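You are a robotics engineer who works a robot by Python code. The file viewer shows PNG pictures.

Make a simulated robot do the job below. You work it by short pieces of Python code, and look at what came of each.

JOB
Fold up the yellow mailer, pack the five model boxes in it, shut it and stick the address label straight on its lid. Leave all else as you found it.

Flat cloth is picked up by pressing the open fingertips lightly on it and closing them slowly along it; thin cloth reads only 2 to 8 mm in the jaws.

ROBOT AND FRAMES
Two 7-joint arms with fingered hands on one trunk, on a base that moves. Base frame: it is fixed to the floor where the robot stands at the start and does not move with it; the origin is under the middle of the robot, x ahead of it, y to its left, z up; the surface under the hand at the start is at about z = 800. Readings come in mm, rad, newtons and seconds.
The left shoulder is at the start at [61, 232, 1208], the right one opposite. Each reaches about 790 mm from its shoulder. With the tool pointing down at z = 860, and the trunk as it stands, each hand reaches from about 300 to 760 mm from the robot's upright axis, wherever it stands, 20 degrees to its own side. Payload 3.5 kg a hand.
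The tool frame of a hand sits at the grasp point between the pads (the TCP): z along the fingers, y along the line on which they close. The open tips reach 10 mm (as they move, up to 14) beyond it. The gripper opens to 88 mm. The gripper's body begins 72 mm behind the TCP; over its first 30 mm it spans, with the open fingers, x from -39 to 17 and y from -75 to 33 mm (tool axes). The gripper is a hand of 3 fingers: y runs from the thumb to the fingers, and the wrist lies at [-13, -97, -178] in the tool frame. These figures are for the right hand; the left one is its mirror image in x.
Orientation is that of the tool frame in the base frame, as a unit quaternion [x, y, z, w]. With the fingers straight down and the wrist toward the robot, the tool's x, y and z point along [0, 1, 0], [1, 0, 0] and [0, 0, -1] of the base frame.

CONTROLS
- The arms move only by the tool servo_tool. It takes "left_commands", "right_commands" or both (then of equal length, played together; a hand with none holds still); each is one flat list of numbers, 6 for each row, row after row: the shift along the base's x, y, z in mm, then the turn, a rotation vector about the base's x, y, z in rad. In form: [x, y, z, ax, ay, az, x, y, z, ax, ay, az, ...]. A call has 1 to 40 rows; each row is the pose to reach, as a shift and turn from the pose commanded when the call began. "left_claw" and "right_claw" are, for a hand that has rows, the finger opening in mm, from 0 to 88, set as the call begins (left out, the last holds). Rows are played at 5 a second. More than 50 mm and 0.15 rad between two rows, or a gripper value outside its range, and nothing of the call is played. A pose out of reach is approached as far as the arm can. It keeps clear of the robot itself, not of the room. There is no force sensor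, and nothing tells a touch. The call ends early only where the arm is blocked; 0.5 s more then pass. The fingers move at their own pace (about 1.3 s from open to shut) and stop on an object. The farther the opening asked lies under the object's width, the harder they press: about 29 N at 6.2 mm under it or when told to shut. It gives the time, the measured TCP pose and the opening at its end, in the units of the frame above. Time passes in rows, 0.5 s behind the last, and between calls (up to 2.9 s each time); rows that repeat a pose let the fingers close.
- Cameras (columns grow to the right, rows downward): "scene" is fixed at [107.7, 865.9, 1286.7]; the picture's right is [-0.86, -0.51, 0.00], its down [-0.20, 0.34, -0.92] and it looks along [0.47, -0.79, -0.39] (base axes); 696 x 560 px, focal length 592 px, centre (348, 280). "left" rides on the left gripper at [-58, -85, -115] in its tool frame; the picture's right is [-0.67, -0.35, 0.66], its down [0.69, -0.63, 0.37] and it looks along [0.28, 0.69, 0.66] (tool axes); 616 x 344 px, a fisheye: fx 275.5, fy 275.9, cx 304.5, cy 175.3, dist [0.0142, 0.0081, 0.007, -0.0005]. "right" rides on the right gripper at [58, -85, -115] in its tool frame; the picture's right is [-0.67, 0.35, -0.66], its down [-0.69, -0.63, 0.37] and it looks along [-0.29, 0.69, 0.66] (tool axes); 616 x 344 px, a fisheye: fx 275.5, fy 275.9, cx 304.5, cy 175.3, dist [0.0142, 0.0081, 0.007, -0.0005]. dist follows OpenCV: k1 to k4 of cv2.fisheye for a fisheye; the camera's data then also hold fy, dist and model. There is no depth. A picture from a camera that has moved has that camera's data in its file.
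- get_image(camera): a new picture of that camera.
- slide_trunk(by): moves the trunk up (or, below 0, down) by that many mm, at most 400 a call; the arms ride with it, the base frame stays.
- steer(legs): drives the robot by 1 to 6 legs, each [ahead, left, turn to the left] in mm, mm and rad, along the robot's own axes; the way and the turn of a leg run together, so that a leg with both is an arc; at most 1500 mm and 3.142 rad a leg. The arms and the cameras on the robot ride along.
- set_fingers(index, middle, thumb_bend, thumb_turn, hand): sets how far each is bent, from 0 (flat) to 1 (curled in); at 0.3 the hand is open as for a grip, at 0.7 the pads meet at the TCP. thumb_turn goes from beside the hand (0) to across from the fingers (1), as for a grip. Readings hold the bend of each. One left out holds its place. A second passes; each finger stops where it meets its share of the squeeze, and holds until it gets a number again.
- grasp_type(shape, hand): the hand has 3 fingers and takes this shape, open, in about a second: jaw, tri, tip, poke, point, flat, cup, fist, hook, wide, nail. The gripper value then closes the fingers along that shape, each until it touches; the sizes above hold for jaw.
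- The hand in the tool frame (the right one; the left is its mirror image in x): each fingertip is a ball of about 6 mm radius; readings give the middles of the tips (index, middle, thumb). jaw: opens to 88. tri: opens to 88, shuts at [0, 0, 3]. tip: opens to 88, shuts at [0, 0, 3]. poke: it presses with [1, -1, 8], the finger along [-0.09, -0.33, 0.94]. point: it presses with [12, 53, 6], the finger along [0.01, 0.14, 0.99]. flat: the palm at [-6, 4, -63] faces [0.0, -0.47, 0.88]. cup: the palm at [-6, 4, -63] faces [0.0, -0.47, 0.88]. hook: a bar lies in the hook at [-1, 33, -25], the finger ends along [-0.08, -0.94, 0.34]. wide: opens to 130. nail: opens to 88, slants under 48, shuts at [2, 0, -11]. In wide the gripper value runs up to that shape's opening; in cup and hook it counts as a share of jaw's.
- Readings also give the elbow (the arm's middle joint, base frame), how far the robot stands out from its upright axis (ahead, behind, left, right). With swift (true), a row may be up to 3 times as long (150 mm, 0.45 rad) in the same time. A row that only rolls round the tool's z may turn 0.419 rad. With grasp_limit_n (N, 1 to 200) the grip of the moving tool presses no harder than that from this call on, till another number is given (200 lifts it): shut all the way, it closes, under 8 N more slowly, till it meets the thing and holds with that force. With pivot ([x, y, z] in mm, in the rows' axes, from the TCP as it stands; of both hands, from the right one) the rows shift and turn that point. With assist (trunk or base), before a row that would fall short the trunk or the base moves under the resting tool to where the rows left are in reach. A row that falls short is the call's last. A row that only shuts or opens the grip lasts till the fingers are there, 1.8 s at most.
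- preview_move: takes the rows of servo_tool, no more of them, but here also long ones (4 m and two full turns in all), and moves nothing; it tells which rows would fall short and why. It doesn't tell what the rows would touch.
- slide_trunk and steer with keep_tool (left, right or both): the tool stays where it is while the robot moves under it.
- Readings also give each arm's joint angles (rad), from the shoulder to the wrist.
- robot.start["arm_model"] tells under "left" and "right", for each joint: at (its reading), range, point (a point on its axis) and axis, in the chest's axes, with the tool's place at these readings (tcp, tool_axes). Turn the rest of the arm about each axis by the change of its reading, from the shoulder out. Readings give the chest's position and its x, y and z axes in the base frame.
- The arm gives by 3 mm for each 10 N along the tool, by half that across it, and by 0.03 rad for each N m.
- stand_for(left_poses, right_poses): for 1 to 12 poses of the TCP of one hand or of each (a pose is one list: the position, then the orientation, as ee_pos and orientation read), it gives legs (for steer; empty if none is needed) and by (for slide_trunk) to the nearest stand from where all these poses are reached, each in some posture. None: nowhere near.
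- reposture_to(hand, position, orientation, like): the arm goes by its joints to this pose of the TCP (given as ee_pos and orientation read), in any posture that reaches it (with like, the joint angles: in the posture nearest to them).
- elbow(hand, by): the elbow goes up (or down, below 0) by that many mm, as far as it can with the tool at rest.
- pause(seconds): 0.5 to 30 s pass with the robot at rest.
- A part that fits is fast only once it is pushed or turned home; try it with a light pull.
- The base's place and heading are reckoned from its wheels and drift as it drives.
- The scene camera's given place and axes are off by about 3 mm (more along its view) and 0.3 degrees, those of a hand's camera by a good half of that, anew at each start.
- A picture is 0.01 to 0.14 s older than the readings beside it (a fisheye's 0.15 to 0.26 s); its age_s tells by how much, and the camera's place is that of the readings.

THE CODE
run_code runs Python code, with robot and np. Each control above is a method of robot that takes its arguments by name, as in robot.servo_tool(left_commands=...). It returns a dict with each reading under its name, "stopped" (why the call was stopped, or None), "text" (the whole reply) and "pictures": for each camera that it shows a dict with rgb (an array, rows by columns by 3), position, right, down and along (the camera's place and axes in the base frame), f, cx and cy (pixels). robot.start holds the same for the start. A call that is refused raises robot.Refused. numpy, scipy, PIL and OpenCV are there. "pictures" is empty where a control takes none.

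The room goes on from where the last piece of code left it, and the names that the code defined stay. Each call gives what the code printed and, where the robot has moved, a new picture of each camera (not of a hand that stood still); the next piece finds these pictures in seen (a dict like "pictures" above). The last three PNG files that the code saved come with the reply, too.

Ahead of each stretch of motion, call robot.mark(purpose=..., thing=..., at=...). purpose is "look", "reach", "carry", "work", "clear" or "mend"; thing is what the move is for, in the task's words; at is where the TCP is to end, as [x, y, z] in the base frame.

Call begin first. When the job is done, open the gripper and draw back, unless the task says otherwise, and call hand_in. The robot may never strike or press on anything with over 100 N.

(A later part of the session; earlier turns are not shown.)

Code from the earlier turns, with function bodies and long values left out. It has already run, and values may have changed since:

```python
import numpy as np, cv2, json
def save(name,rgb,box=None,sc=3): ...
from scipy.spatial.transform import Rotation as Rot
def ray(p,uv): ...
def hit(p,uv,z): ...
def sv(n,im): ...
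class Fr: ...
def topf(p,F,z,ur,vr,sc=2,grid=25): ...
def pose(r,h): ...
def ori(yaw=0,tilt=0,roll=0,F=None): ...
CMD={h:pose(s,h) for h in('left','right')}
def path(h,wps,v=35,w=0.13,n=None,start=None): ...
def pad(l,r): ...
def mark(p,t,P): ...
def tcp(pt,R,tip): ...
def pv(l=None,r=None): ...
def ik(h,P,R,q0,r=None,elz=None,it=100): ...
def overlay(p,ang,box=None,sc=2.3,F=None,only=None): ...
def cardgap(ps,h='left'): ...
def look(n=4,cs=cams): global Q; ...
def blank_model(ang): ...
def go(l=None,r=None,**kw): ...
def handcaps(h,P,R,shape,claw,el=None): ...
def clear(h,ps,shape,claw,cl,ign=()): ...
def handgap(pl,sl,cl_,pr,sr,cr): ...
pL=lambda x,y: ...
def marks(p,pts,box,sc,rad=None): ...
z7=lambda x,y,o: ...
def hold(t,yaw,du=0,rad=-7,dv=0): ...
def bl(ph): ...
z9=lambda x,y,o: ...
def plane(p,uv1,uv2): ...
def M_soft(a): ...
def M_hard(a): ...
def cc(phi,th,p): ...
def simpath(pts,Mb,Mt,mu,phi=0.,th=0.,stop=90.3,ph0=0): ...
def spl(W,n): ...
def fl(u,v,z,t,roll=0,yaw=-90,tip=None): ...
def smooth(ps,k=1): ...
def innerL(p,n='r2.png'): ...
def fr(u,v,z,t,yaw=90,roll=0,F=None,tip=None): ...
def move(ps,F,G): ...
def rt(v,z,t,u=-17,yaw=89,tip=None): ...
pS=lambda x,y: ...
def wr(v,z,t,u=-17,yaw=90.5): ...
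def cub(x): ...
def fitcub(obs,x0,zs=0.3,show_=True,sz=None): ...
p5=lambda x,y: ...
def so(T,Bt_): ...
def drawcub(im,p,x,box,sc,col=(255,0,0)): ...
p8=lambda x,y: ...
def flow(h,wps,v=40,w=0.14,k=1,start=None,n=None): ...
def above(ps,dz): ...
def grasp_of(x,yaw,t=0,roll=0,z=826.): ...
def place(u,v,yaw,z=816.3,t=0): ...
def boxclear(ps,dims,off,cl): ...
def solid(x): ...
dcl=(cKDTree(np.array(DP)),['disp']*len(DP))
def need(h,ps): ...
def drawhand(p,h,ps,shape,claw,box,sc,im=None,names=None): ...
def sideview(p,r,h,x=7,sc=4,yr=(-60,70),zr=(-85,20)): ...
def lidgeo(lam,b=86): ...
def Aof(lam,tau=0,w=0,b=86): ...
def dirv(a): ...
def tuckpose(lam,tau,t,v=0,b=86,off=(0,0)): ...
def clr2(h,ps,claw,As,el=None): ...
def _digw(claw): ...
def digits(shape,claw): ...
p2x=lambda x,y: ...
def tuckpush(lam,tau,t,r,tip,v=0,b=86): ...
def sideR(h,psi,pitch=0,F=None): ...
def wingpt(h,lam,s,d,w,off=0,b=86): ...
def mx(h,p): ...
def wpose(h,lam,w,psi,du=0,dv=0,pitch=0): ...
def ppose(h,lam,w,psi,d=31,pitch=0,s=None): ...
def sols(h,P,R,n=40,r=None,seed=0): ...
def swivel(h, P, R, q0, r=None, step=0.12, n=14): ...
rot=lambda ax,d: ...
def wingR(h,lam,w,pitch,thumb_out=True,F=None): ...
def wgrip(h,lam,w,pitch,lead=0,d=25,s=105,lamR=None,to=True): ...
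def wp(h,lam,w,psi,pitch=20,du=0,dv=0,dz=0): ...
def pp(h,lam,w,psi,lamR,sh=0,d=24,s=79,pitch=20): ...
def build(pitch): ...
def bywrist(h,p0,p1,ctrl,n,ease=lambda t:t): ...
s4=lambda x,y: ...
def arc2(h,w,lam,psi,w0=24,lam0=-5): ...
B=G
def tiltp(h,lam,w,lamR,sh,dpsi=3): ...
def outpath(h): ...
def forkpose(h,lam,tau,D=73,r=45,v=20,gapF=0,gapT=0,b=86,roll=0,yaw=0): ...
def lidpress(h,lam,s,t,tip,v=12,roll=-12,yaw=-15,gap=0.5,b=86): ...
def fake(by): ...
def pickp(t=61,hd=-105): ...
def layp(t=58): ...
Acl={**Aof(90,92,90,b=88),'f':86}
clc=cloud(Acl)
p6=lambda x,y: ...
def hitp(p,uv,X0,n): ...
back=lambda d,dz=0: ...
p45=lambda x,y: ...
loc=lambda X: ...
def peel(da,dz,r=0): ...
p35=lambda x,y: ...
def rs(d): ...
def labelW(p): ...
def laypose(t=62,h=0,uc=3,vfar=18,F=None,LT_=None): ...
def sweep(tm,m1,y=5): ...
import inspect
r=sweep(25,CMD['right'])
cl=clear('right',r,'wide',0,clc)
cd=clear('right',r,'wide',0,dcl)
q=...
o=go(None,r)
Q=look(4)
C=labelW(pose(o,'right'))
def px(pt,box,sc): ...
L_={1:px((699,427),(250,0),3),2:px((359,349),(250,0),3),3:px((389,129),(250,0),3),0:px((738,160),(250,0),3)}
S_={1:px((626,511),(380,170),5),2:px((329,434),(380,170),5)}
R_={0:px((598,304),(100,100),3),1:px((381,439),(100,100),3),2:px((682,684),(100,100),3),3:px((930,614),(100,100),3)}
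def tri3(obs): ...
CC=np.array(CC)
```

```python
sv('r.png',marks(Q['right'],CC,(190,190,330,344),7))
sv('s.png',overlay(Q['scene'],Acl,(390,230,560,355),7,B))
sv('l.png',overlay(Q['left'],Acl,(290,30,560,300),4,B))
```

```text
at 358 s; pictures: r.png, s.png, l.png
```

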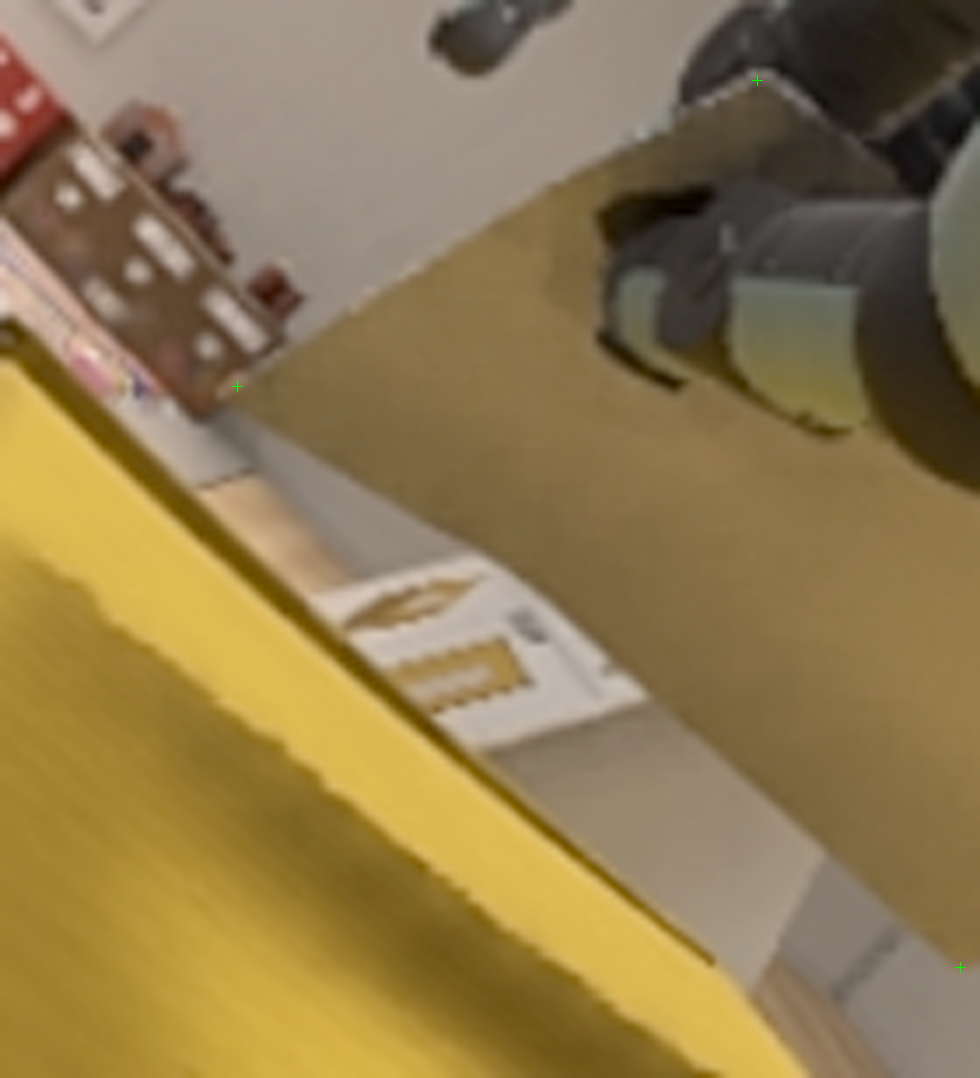

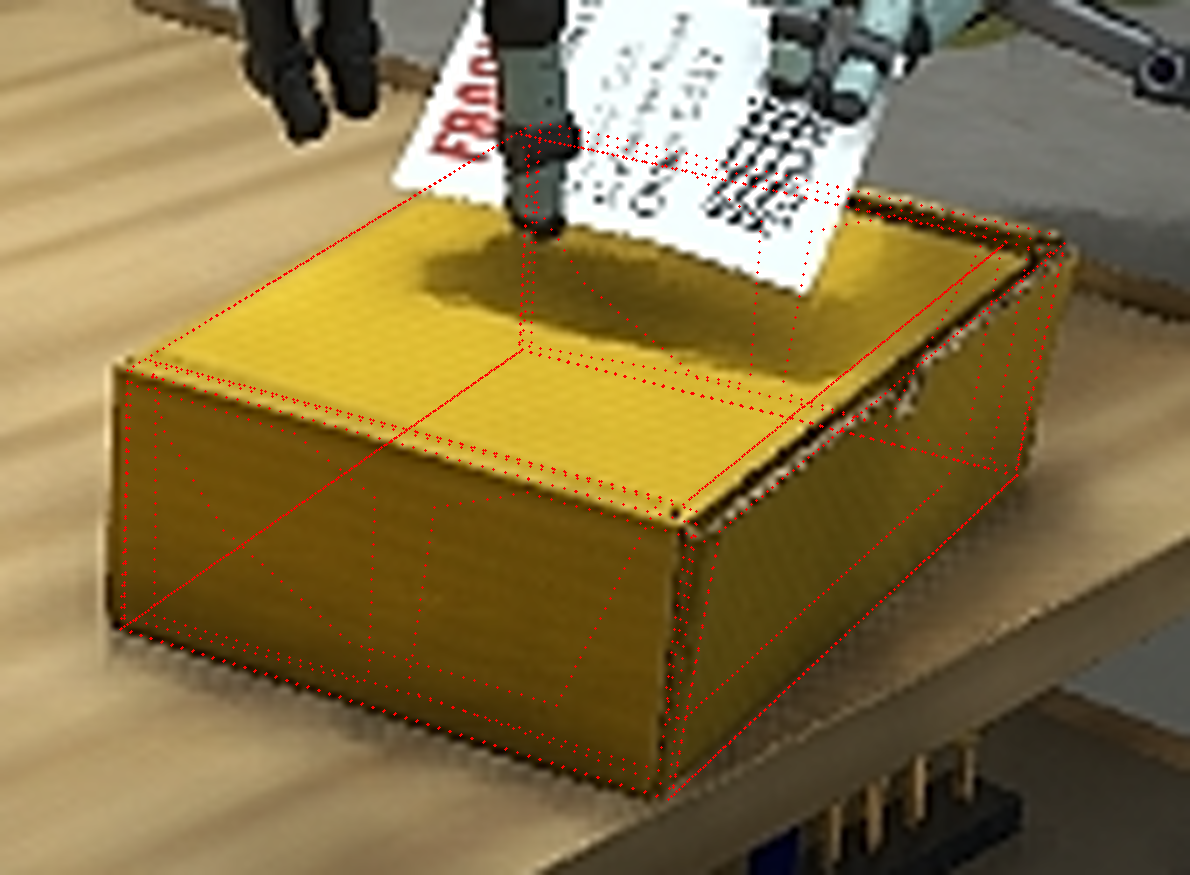

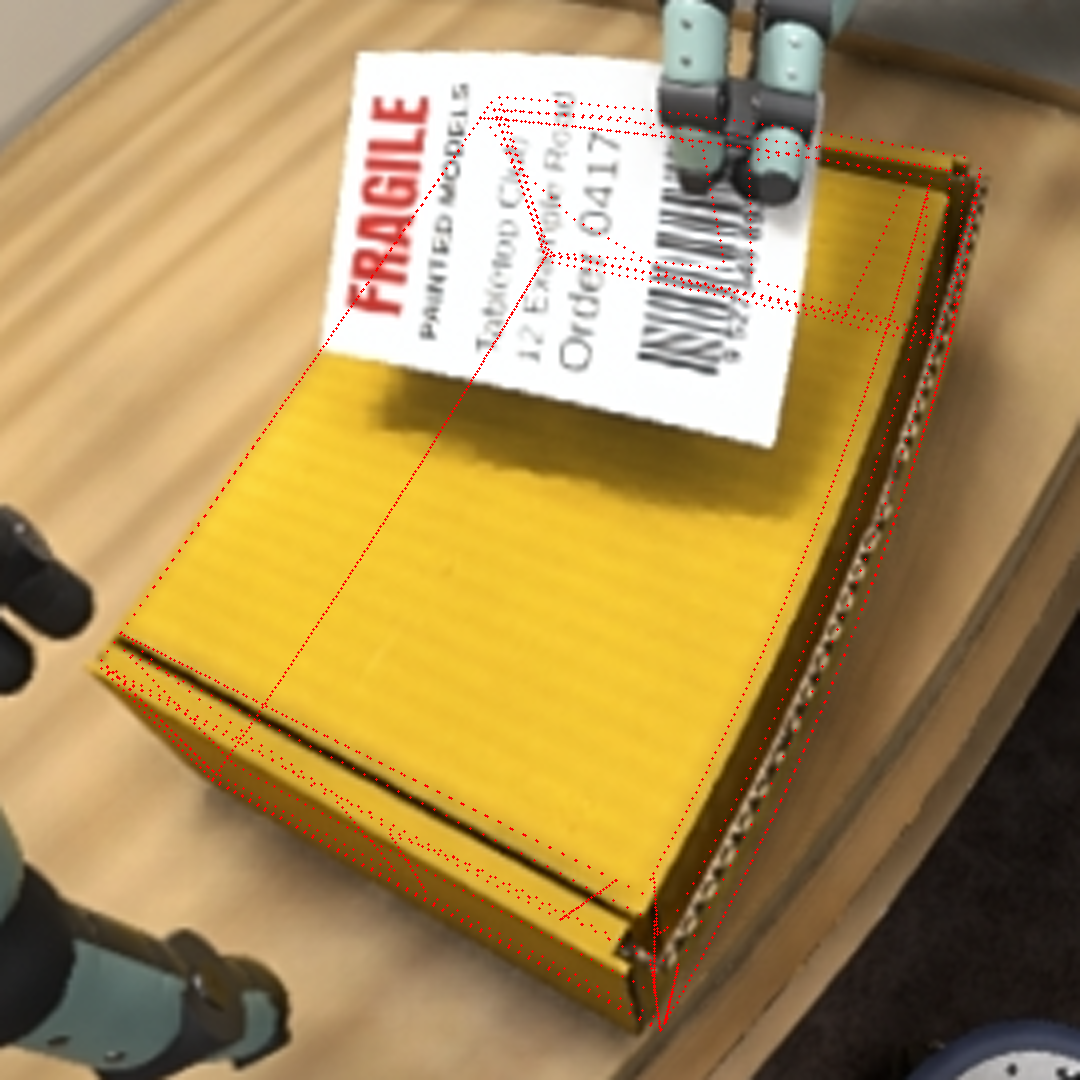

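```python
R_[1]=px((214,400),(190,190),7); R_[0]=px((768,72),(190,190),7); R_[2]=px((960,968),(190,190),7)
L_[1]=px((773,449),(290,30),4); L_[2]=px((320,351),(290,30),4); L_[3]=px((358,52),(290,30),4); L_[0]=px((824,88),(290,30),4)
S_[1]=px((808,297),(390,230),7); S_[2]=px((392,186),(390,230),7)
CC=[]
for i in range(4):
    obs=[(Q[c],D[i]) for c,D in (('left',L_),('scene',S_),('right',R_)) if i in D]
    X,e=tri3(obs); CC.append(X); print(i,np.round(B.l(X),1),e)
CC=np.array(CC)
print([round(float(np.linalg.norm(CC[i]-CC[(i+1)%4])),1) for i in range(4)], np.linalg.norm(CC[0]-CC[2]),np.linalg.norm(CC[1]-CC[3]))
# mailer's top corners
M={'backleft':(px((88,668),(290,30),4),px((112,367),(390,230),7)),
   'frontleft':(px((634,964),(290,30),4),px((680,526),(390,230),7)),
   'frontright':(px((966,157),(290,30),4),px((1062,238),(390,230),7))}
for n,(a,b) in M.items():
    print(n,np.round(B.l(hit(Q['left'],a,874.5)),1),np.round(B.l(hit(Q['scene'],b,874.5)),1),[np.round(x,1) for x in (B.l(tri3([(Q['left'],a),(Q['scene'],b)])[0]),)])
sv('r.png',overlay(Q['right'],Acl,(70,210,330,344),4.5,B))
```

```text
0 [-54.1 -48.7 140.3] [0.6, 0.3]
1 [-57.   13.6  93.7] [1.3, 2.1, 0.9]
2 [ 55.3  24.2 101.7] [1.0, 1.4, 0.5]
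3 [ 57.1 -34.5 150.7] [0.2, 0.1]
[77.8, 113.1, 76.5, 112.5] 136.96853921903974 136.31458029954047
backleft [ 80.6 119.1  74.5] [ 82.3 118.3  74.5] [array([ 81. , 119.1,  74.4])]
frontleft [-74.7 119.6  74.5] [-74.5 120.8  74.5] [array([-74.5, 119.5,  73.9])]
frontright [ -77.5 -117.5   74.5] [ -81.1 -115.8   74.5] [array([ -77.4, -122.6,   70.9])]
at 358 s; pictures: r.png
```

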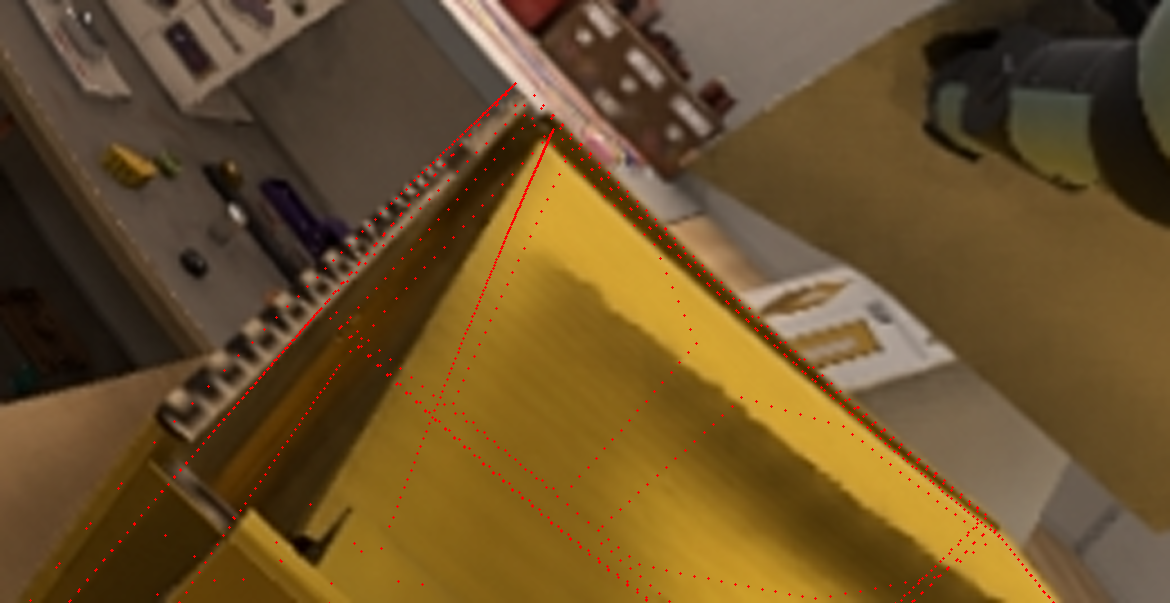

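```python
fl=tri3([(Q['left'],px((642,916),(290,30),4)),(Q['right'],px((548,140),(70,210),4.5))]); print('lid fl',np.round(B.l(fl[0]),1),fl[1])
fr=tri3([(Q['left'],px((947,197),(290,30),4)),(Q['right'],px((292,548),(70,210),4.5))]); print('lid fr',np.round(B.l(fr[0]),1),fr[1])
print(Acl)
for n,pts in blank_model(Acl).items():
    print(n,np.round(pts.min(0)),np.round(pts.max(0)))
```

```text
lid fl [-68.8 109.7  70.4] [1.8, 0.9]
lid fr [ -73.  -105.7   69. ] [1.1, 0.6]
{'f': 86, 'efL': np.float64(88.99876585413602), 'ebL': 90, 'efR': 89, 'ebR': 85, 'b': 88, 'pR': 90, 'iR': 90, 'sR': 90, 'lid': 92, 'sL': 90, 'pL': 90, 'iL': 90, 't': 92, 'wL': 90, 'wR': 90}
base [ -77. -117.    1.] [ 77. 117.   1.]
f [ -82. -115.    1.] [-77. 115.  73.]
b [  77. -116.    1.] [ 80. 116.  73.]
lid [ -69. -106.   73.] [ 80. 106.  73.]
t [ -69. -102.    6.] [-67. 102.  73.]
efL [-82. 116.   3.] [ -6. 117.  70.]
ebL [  6. 116.   3.] [ 79. 116.  70.]
wL [-63. 106.  11.] [ 78. 106.  73.]
sL [-77. 118.   1.] [ 77. 118.  74.]
pL [-74. 110.  75.] [ 74. 118.  75.]
iL [-74. 110.   4.] [ 74. 111.  74.]
efR [ -82. -117.    3.] [  -6. -115.   70.]
ebR [   6. -122.    3.] [  79. -115.   70.]
wR [ -63. -106.   11.] [  78. -106.   73.]
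sR [ -77. -118.    1.] [  77. -118.   74.]
pR [ -74. -118.   75.] [  74. -110.   75.]
iR [ -74. -111.    4.] [  74. -110.   74.]
at 358 s; pictures: none, as the robot has not moved
```

```python
B2=Fr(B.w(4.5,1,0),B.a+np.radians(-0.7)) if False else None
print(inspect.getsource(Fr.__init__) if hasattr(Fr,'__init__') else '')
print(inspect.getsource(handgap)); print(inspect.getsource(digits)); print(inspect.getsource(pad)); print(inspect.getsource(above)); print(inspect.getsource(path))
```

```text
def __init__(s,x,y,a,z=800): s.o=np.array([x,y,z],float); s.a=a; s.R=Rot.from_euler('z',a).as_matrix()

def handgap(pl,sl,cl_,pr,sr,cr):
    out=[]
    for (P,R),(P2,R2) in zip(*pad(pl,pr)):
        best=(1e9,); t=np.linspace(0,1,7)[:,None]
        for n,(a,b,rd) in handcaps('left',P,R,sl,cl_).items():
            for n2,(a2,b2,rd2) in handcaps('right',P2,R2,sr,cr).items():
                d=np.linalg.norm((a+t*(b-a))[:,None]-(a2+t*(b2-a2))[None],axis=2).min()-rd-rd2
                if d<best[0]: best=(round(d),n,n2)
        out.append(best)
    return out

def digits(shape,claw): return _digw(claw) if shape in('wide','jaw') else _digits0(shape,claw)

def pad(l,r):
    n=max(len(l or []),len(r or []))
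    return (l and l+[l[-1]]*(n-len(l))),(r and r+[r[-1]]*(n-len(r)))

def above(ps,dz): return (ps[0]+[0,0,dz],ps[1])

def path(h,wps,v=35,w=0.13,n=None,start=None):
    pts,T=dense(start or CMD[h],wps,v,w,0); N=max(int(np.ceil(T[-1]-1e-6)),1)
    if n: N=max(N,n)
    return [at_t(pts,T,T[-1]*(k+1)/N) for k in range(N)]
at 358 s; pictures: none, as the robot has not moved
```

```python
# lid frame: origin at the lid's centre on its top face
Ro=B.R@rot([0,0,1],-0.7)@rot([0,1,0],-1.7); Oo=B.w(4.5,1,72.3)
def lw(u,v,z): return Oo+Ro@np.array([u,v,z],float)
def ll(X): return (np.array(X)-Oo)@Ro
print(np.round(ll(CC),1))
Pc,Rc_=CMD['right']; LT=(CC-Pc)@Rc_; print(np.round(LT,1))
def lay2(h,uc=0,vfar=18,L=None,R=None):
    L=LT if L is None else L; R=CMD['right'][1] if R is None else R
    e=R@(0.7*(L[2]-L[1])+0.3*(L[3]-L[0])); e/=np.linalg.norm(e); ax=np.cross(e,Ro[:,0])
    R=Rot.from_rotvec(ax/np.linalg.norm(ax)*np.arcsin(np.linalg.norm(ax))).as_matrix()@R
    return tcp(lw(uc,vfar,h),R,(L[1]+L[2])/2)
h8=lay2(9); print(np.round(ll(labelW(h8)),1), np.round(ll(h8[0]),1), np.round(B.R.T@h8[1],2))
h0=lay2(0); p0=ll(h0[0]); rad=np.hypot(p0[1]-18,p0[2]); print(p0,rad)
def low(z): return (lw(p0[0],18-np.sqrt(rad**2-z**2),z),h0[1])
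Al=dict(Acl)
for z in (p0[2],30,24,20,17,14):
    ps=low(z); hc=handcaps('right',ps[0],ps[1],'wide',0)
    print(round(z),clear('right',[ps],'wide',0,clc),{n:round(min(ll(a)[2],ll(b)[2])-rd) for n,(a,b,rd) in hc.items()})
print({n:(np.round(ll(a)),np.round(ll(b)),rd) for n,(a,b,rd) in hc.items()})
rr=flow('right',[h8,h0,low(18)],v=15); print(pv(None,rr))
def Lp(u,v,z,yaw=0,tilt=0,roll=0): return (lw(u,v,z),Ro@B.R.T@ori(yaw,tilt,roll,B))
for roll in (0,-10,10):
    lft=flow('left',[Lp(0,60,50,0,0,roll),Lp(0,7,30,0,0,roll),Lp(0,7,9,0,0,roll)],v=40)
    print(roll,pv(lft,None),handgap(lft[-3:],'wide',64,[low(18)],'wide',0))
```

```text
[[-55.9 -50.4  69.7]
 [-61.   11.9  23.2]
 [ 51.4  23.8  27.9]
 [ 55.3 -34.9  76.8]]
[[ 14.4  -1.7 -18.5]
 [ 14.4 -13.5  58.5]
 [-98.7 -15.9  57.5]
 [-98.2  -0.3 -17.3]]
[[-56.5 -44.   55.7]
 [-56.5  18.6   9.4]
 [ 56.5  17.4   8.6]
 [ 56.  -41.4  57.5]] [-42.2 -26.7  48.8] [[-1.   -0.03  0.02]
 [ 0.    0.47  0.88]
 [-0.04  0.88 -0.47]]
[-42.1726005  -26.73957307  39.75116408] 59.84801119292764
40 [(21, 'cuff', 'pR')] {'wrist': -9, 'cuff': 15, 'cam': -5, 'camarm': 6, 'palm1': 44, 'palm2': 44, 'ix1': 37, 'ix2': 68, 'th1': 27, 'th2': 26, 'th3': 27, 'md1': 37, 'md2': 69}
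30 [(13, 'th2', 'lid')] {'wrist': -18, 'cuff': 5, 'cam': -15, 'camarm': -4, 'palm1': 34, 'palm2': 35, 'ix1': 27, 'ix2': 59, 'th1': 17, 'th2': 16, 'th3': 17, 'md1': 27, 'md2': 59}
24 [(7, 'th2', 'lid')] {'wrist': -24, 'cuff': -1, 'cam': -21, 'camarm': -10, 'palm1': 28, 'palm2': 29, 'ix1': 21, 'ix2': 53, 'th1': 11, 'th2': 10, 'th3': 11, 'md1': 21, 'md2': 53}
20 [(3, 'th2', 'lid')] {'wrist': -28, 'cuff': -5, 'cam': -25, 'camarm': -14, 'palm1': 24, 'palm2': 25, 'ix1': 17, 'ix2': 49, 'th1': 7, 'th2': 6, 'th3': 7, 'md1': 17, 'md2': 49}
17 [(0, 'th2', 'lid')] {'wrist': -31, 'cuff': -8, 'cam': -28, 'camarm': -17, 'palm1': 21, 'palm2': 22, 'ix1': 14, 'ix2': 46, 'th1': 4, 'th2': 3, 'th3': 4, 'md1': 14, 'md2': 46}
14 [(-3, 'th2', 'lid')] {'wrist': -34, 'cuff': -11, 'cam': -31, 'camarm': -20, 'palm1': 18, 'palm2': 19, 'ix1': 11, 'ix2': 43, 'th1': 1, 'th2': 0, 'th3': 1, 'md1': 11, 'md2': 43}
{'wrist': (array([ -28., -243.,   12.]), array([ -28., -198.,   19.]), 46), 'cuff': (array([ -28., -162.,   25.]), array([ -28., -169.,   23.]), 34), 'cam': (array([ -99., -182.,   -8.]), array([-103., -196.,  -12.]), 19), 'camarm': (array([ -51., -186.,    6.]), array([ -99., -189.,  -10.]), 10), 'palm1': (array([-50., -86.,  65.]), array([ -45., -136.,   30.]), 12), 'palm2': (array([-24., -85.,  65.]), array([ -18., -135.,   31.]), 12), 'ix1': (array([-47., -35.,  18.]), array([-49., -47.,  52.]), 7), 'ix2': (array([-49., -47.,  52.]), array([-52., -82.,  67.]), 9), 'th1': (array([-42., -41.,   8.]), array([-42., -61.,   9.]), 7), 'th2': (array([-42., -61.,   9.]), array([-42., -86.,  15.]), 9), 'th3': (array([-42., -86.,  15.]), array([ -44., -110.,   28.]), 14), 'md1': (array([-34., -35.,  18.]), array([-32., -47.,  52.]), 7), 'md2': (array([-32., -47.,  52.]), array([-30., -82.,  67.]), 9)}
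every row is in reach
0 every row is in reach [(77, 'th1', 'md1'), (46, 'th1', 'md1'), (25, 'th2', 'md1')]
-10 every row is in reach [(72, 'th1', 'md1'), (43, 'th1', 'md1'), (27, 'th2', 'md1')]
10 every row is in reach [(73, 'th3', 'md2'), (43, 'th3', 'md2'), (20, 'th3', 'md1')]
at 358 s; pictures: scene
```

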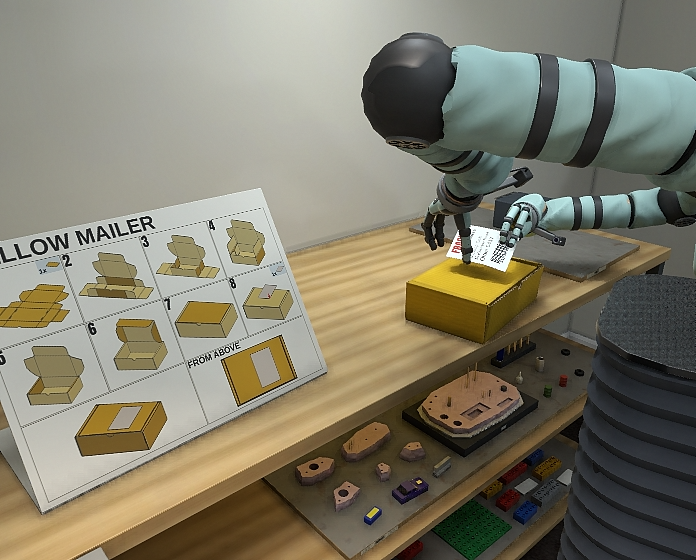

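```python
mark('carry','address label',h0[0])
r=flow('right',[h8],v=10,w=0.07); print(len(r))
o=go(None,r)
Q=look(4)
C=labelW(CMD['right'])
sv('l.png',marks(Q['left'],C,(290,30,560,300),4)); 
sv('s.png',marks(Q['scene'],C,(390,210,560,355),7))
sv('r.png',marks(Q['right'],C,(150,180,430,344),4.5))
```

```text
2
t 359.6 stopped None
left tcp(box) [-16.  149.7 166.9] err [-1.  -0.3  1.9] [0.1 0.1 0.1] w 64.1 wide [0.42, 0.42, 0.41, 0.99]
   tips tool [[-5.8, 35.4, 4.1], [9.1, 35.6, 4.2], [-0.1, -37.0, 2.9]] box [[13.4, 128.8, 165.3], [19.8, 141.8, 161.8], [-49.8, 164.5, 163.0]]
   q [1.658, 0.956, -1.655, 2.199, 1.054, -0.902, 1.749] elbow [323.2, 381.4, 1242.6]
right tcp(box) [-39.2 -23.9 118.6] err [ 0.3  1.3 -1.2] [ 0.2  0.1 -0. ] w 0.0 wide [0.7, 0.71, 0.7, 1.0]
   tips tool [[4.8, 1.2, 3.2], [-10.4, 3.3, 3.3], [0.8, -4.4, 3.5]] box [[-43.9, -20.5, 118.0], [-28.8, -19.5, 120.4], [-39.8, -22.8, 113.1]]
   q [0.162, 0.794, -0.351, 1.721, -0.937, 1.285, 0.986] elbow [90.6, -444.3, 964.3]
chest [3.2, -1.1, 1182.5] [-1.4, 4.1, 0.002]
at 360 s; pictures: scene, right, l.png, s.png, r.png
```

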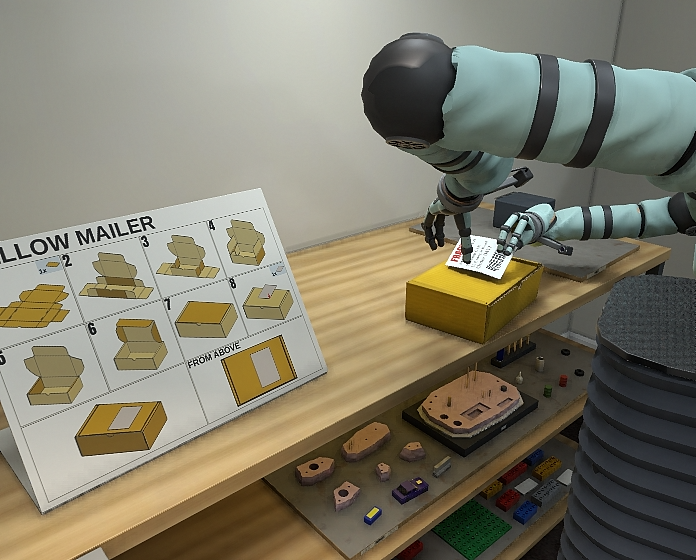

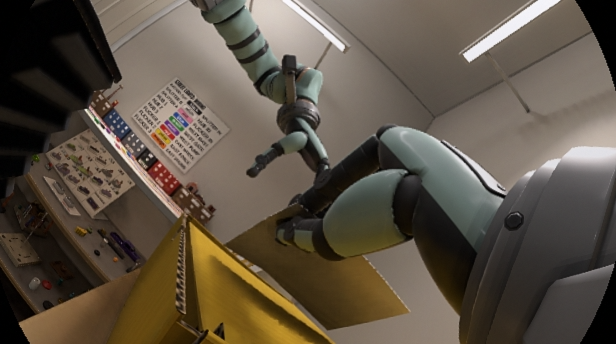

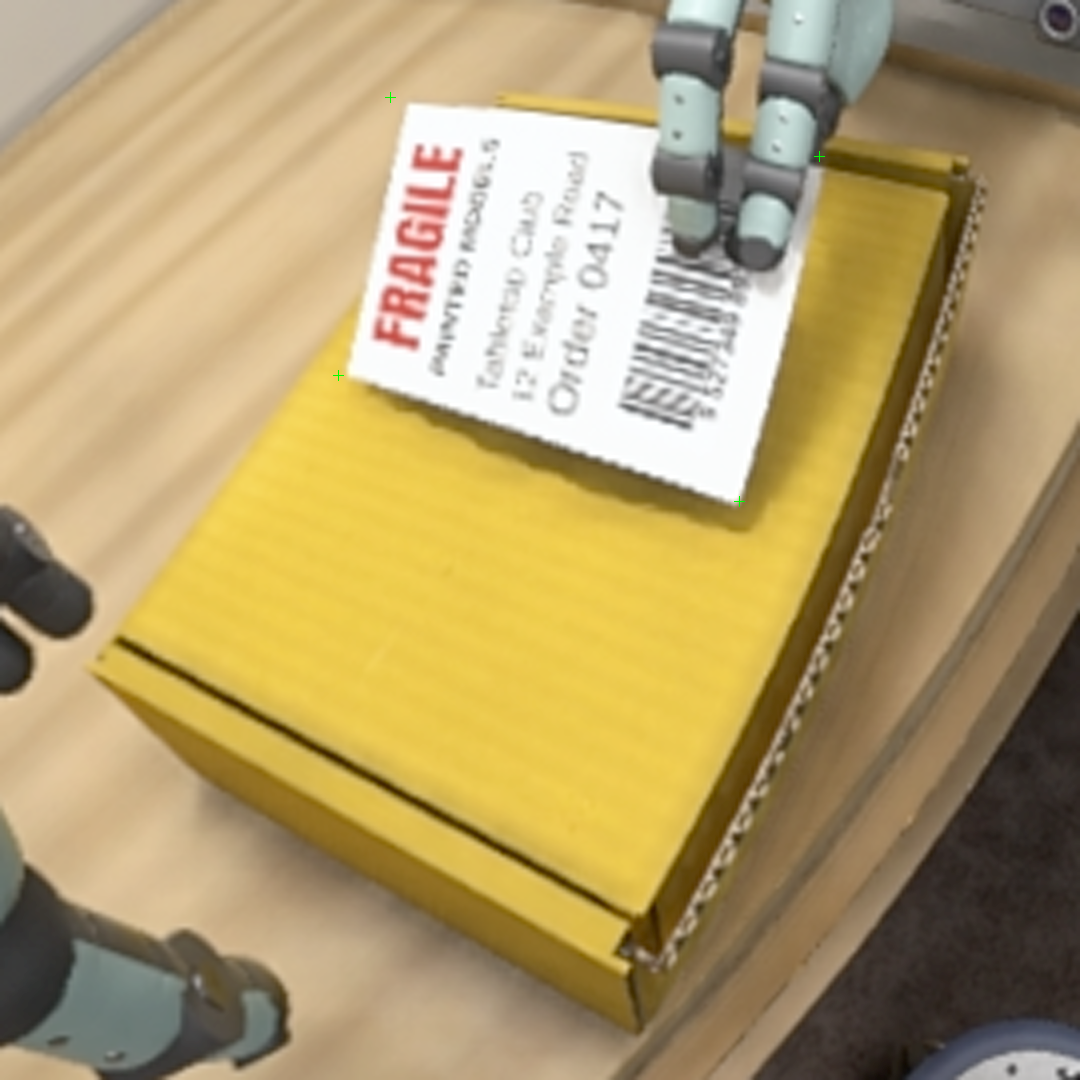

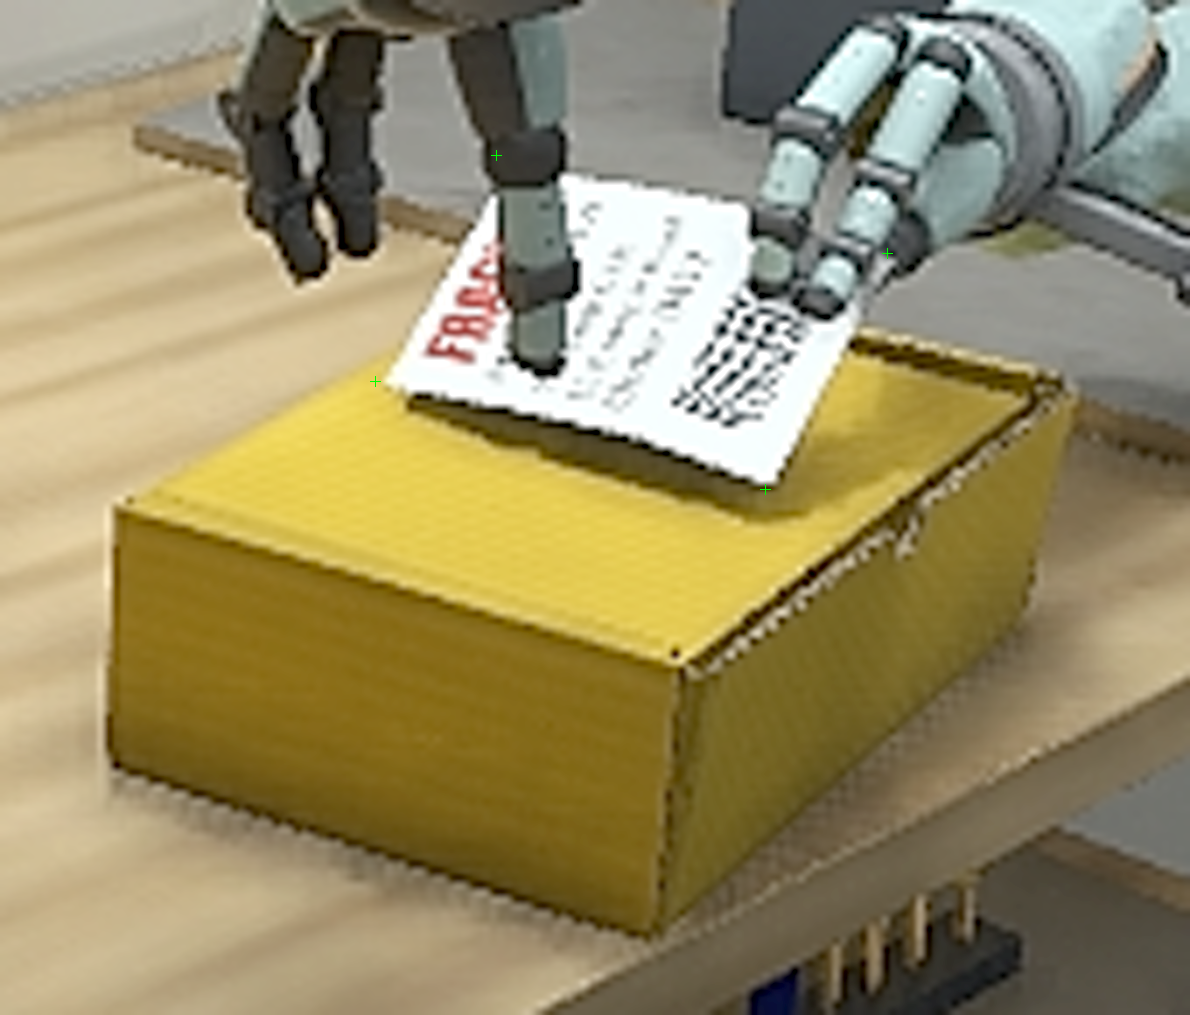

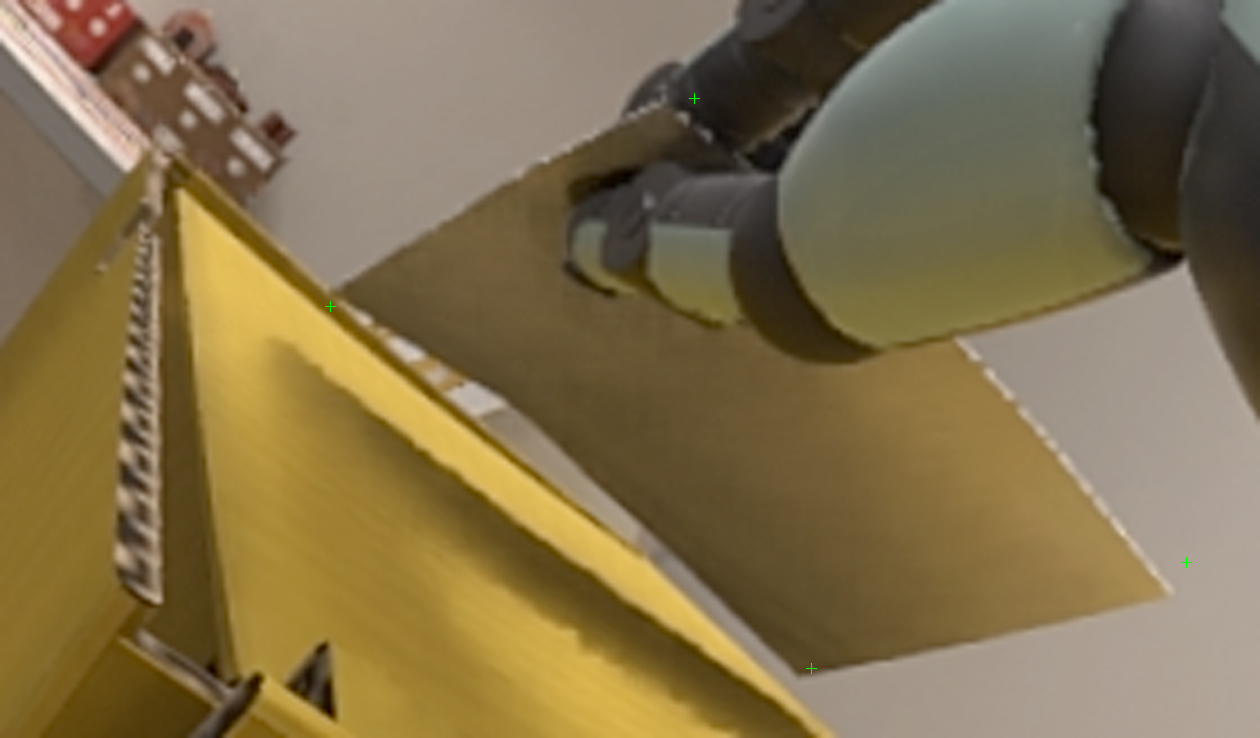

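```python
L_={1:px((740,505),(290,30),4),2:px((347,378),(290,30),4),3:px((409,102),(290,30),4),0:px((824,168),(290,30),4)}
S_={1:px((773,487),(390,210),7),2:px((381,387),(390,210),7)}
R_={0:px((664,99),(150,180),4.5),1:px((333,294),(150,180),4.5),2:px((800,677),(150,180),4.5),3:px((1174,595),(150,180),4.5)}
CC=[]
for i in range(4):
    obs=[(Q[c],D[i]) for c,D in (('left',L_),('scene',S_),('right',R_)) if i in D]
    X,e=tri3(obs); CC.append(X); print(i,np.round(ll(X),1),e)
CC=np.array(CC)
print([round(float(np.linalg.norm(CC[i]-CC[(i+1)%4])),1) for i in range(4)])
print(np.round(ll(pose(o,'right')[0]),1))
```

```text
0 [-58.2 -41.9  54. ] [0.3, 0.2]
1 [-57.4  19.9  10.8] [0.4, 1.5, 0.3]
2 [55.  16.3  6.4] [0.2, 0.4, 0.2]
3 [ 53.7 -45.1  51.9] [1.1, 0.5]
[75.4, 112.5, 76.5, 112.0]
[-42.  -25.4  47.6]
at 360 s; pictures: none, as the robot has not moved
```

```python
Pc,Rc_=CMD['right']; LT=(CC-Pc)@Rc_
n_=Ro@np.array([0,0.6,0.8]); s_=Ro@np.array([0,0.8,-0.6])
Rn=Rot.from_rotvec(n_*np.radians(0.6)).as_matrix()@Rot.from_rotvec(-s_*np.radians(1.0)).as_matrix()@Rc_
h0=tcp(lw(0,18,0),Rn,(LT[1]+LT[2])/2); print(np.round(ll(labelW(h0)),1))
p0=ll(h0[0]); rad=np.hypot(p0[1]-18,p0[2]); print(p0,rad)
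rr=[(0.45*Pc+0.55*h0[0],h0[1]),h0]+[low(z) for z in (36,32,28,24)]
lft=flow('left',[Lp(-8,80,72,-12,0,-6),Lp(0,16,42,0,0,0)],v=30,w=0.12)
print(len(lft),pv(lft,rr)); print(handgap(lft,'wide',64,rr,'wide',0)); print(clear('left',lft,'wide',64,clc)); print(clear('right',rr,'wide',0,clc))
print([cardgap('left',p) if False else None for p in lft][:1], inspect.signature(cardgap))
```

```text
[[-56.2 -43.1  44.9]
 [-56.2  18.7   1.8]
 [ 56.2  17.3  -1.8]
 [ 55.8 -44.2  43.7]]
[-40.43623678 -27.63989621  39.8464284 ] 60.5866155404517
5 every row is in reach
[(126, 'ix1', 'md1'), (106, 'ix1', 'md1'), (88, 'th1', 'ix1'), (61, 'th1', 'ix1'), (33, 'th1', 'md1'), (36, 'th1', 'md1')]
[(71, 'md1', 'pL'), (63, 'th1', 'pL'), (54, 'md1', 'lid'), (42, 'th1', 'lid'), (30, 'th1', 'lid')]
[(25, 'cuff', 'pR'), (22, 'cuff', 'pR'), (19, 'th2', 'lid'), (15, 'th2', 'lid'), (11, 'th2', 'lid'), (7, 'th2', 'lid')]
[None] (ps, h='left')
at 360 s; pictures: scene
```

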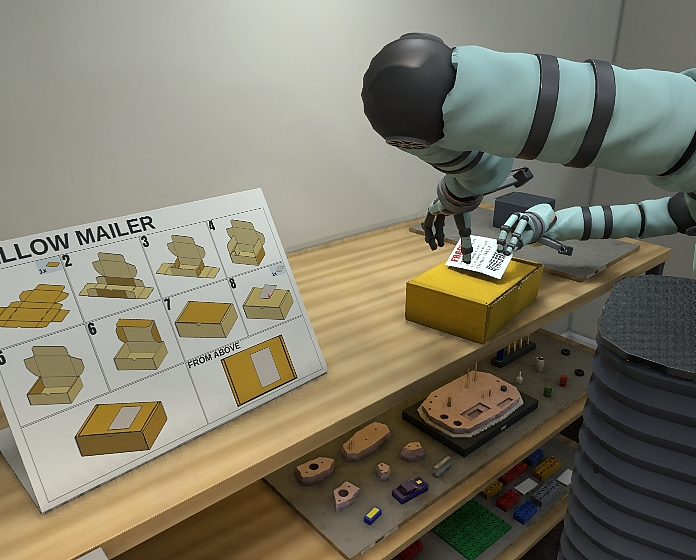

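```python
mark('carry','address label',low(24)[0])
lft=flow('left',[Lp(-8,80,70,-12,0,-6),Lp(0,16,32,0,0,0)],v=30,w=0.12,n=7)
o=go(lft,rr)
Q=look(4)
save('l.png',Q['left']['rgb'],(150,40,616,344),3)
save('s.png',Q['scene']['rgb'],(390,190,580,355),6)
save('r.png',Q['right']['rgb'],(150,150,450,344),4)
```

```text
t 361.6 stopped None
left tcp(box) [  4.6  16.9 106.1] err [ 0.9 -0.1  1.8] [ 0.  -0.2 -0.1] w 64.1 wide [0.42, 0.42, 0.41, 0.99]
   tips tool [[-5.8, 35.4, 4.1], [9.1, 35.6, 4.2], [-0.1, -37.0, 2.9]] box [[40.1, 10.6, 103.2], [40.5, 25.4, 103.1], [-32.2, 17.3, 102.0]]
   q [1.758, 0.215, -1.703, 1.712, 1.33, -1.578, 2.431] elbow [356.0, 166.0, 1203.3]
right tcp(box) [-38.  -34.7  95. ] err [-0.9  1.4 -0.1] [0.3 0.1 0.1] w 0.0 wide [0.7, 0.71, 0.7, 1.0]
   tips tool [[3.2, 0.7, 2.9], [-10.4, 3.3, 3.3], [-0.3, -4.5, 3.4]] box [[-41.2, -31.9, 94.1], [-27.8, -30.1, 96.9], [-37.5, -33.8, 89.5]]
   q [0.187, 0.785, -0.384, 1.609, -0.955, 1.393, 0.876] elbow [98.6, -443.5, 964.0]
chest [3.7, -1.1, 1184.3] [-1.4, 4.1, 0.002]
at 362 s; pictures: scene, right, left, l.png, s.png, r.png
```

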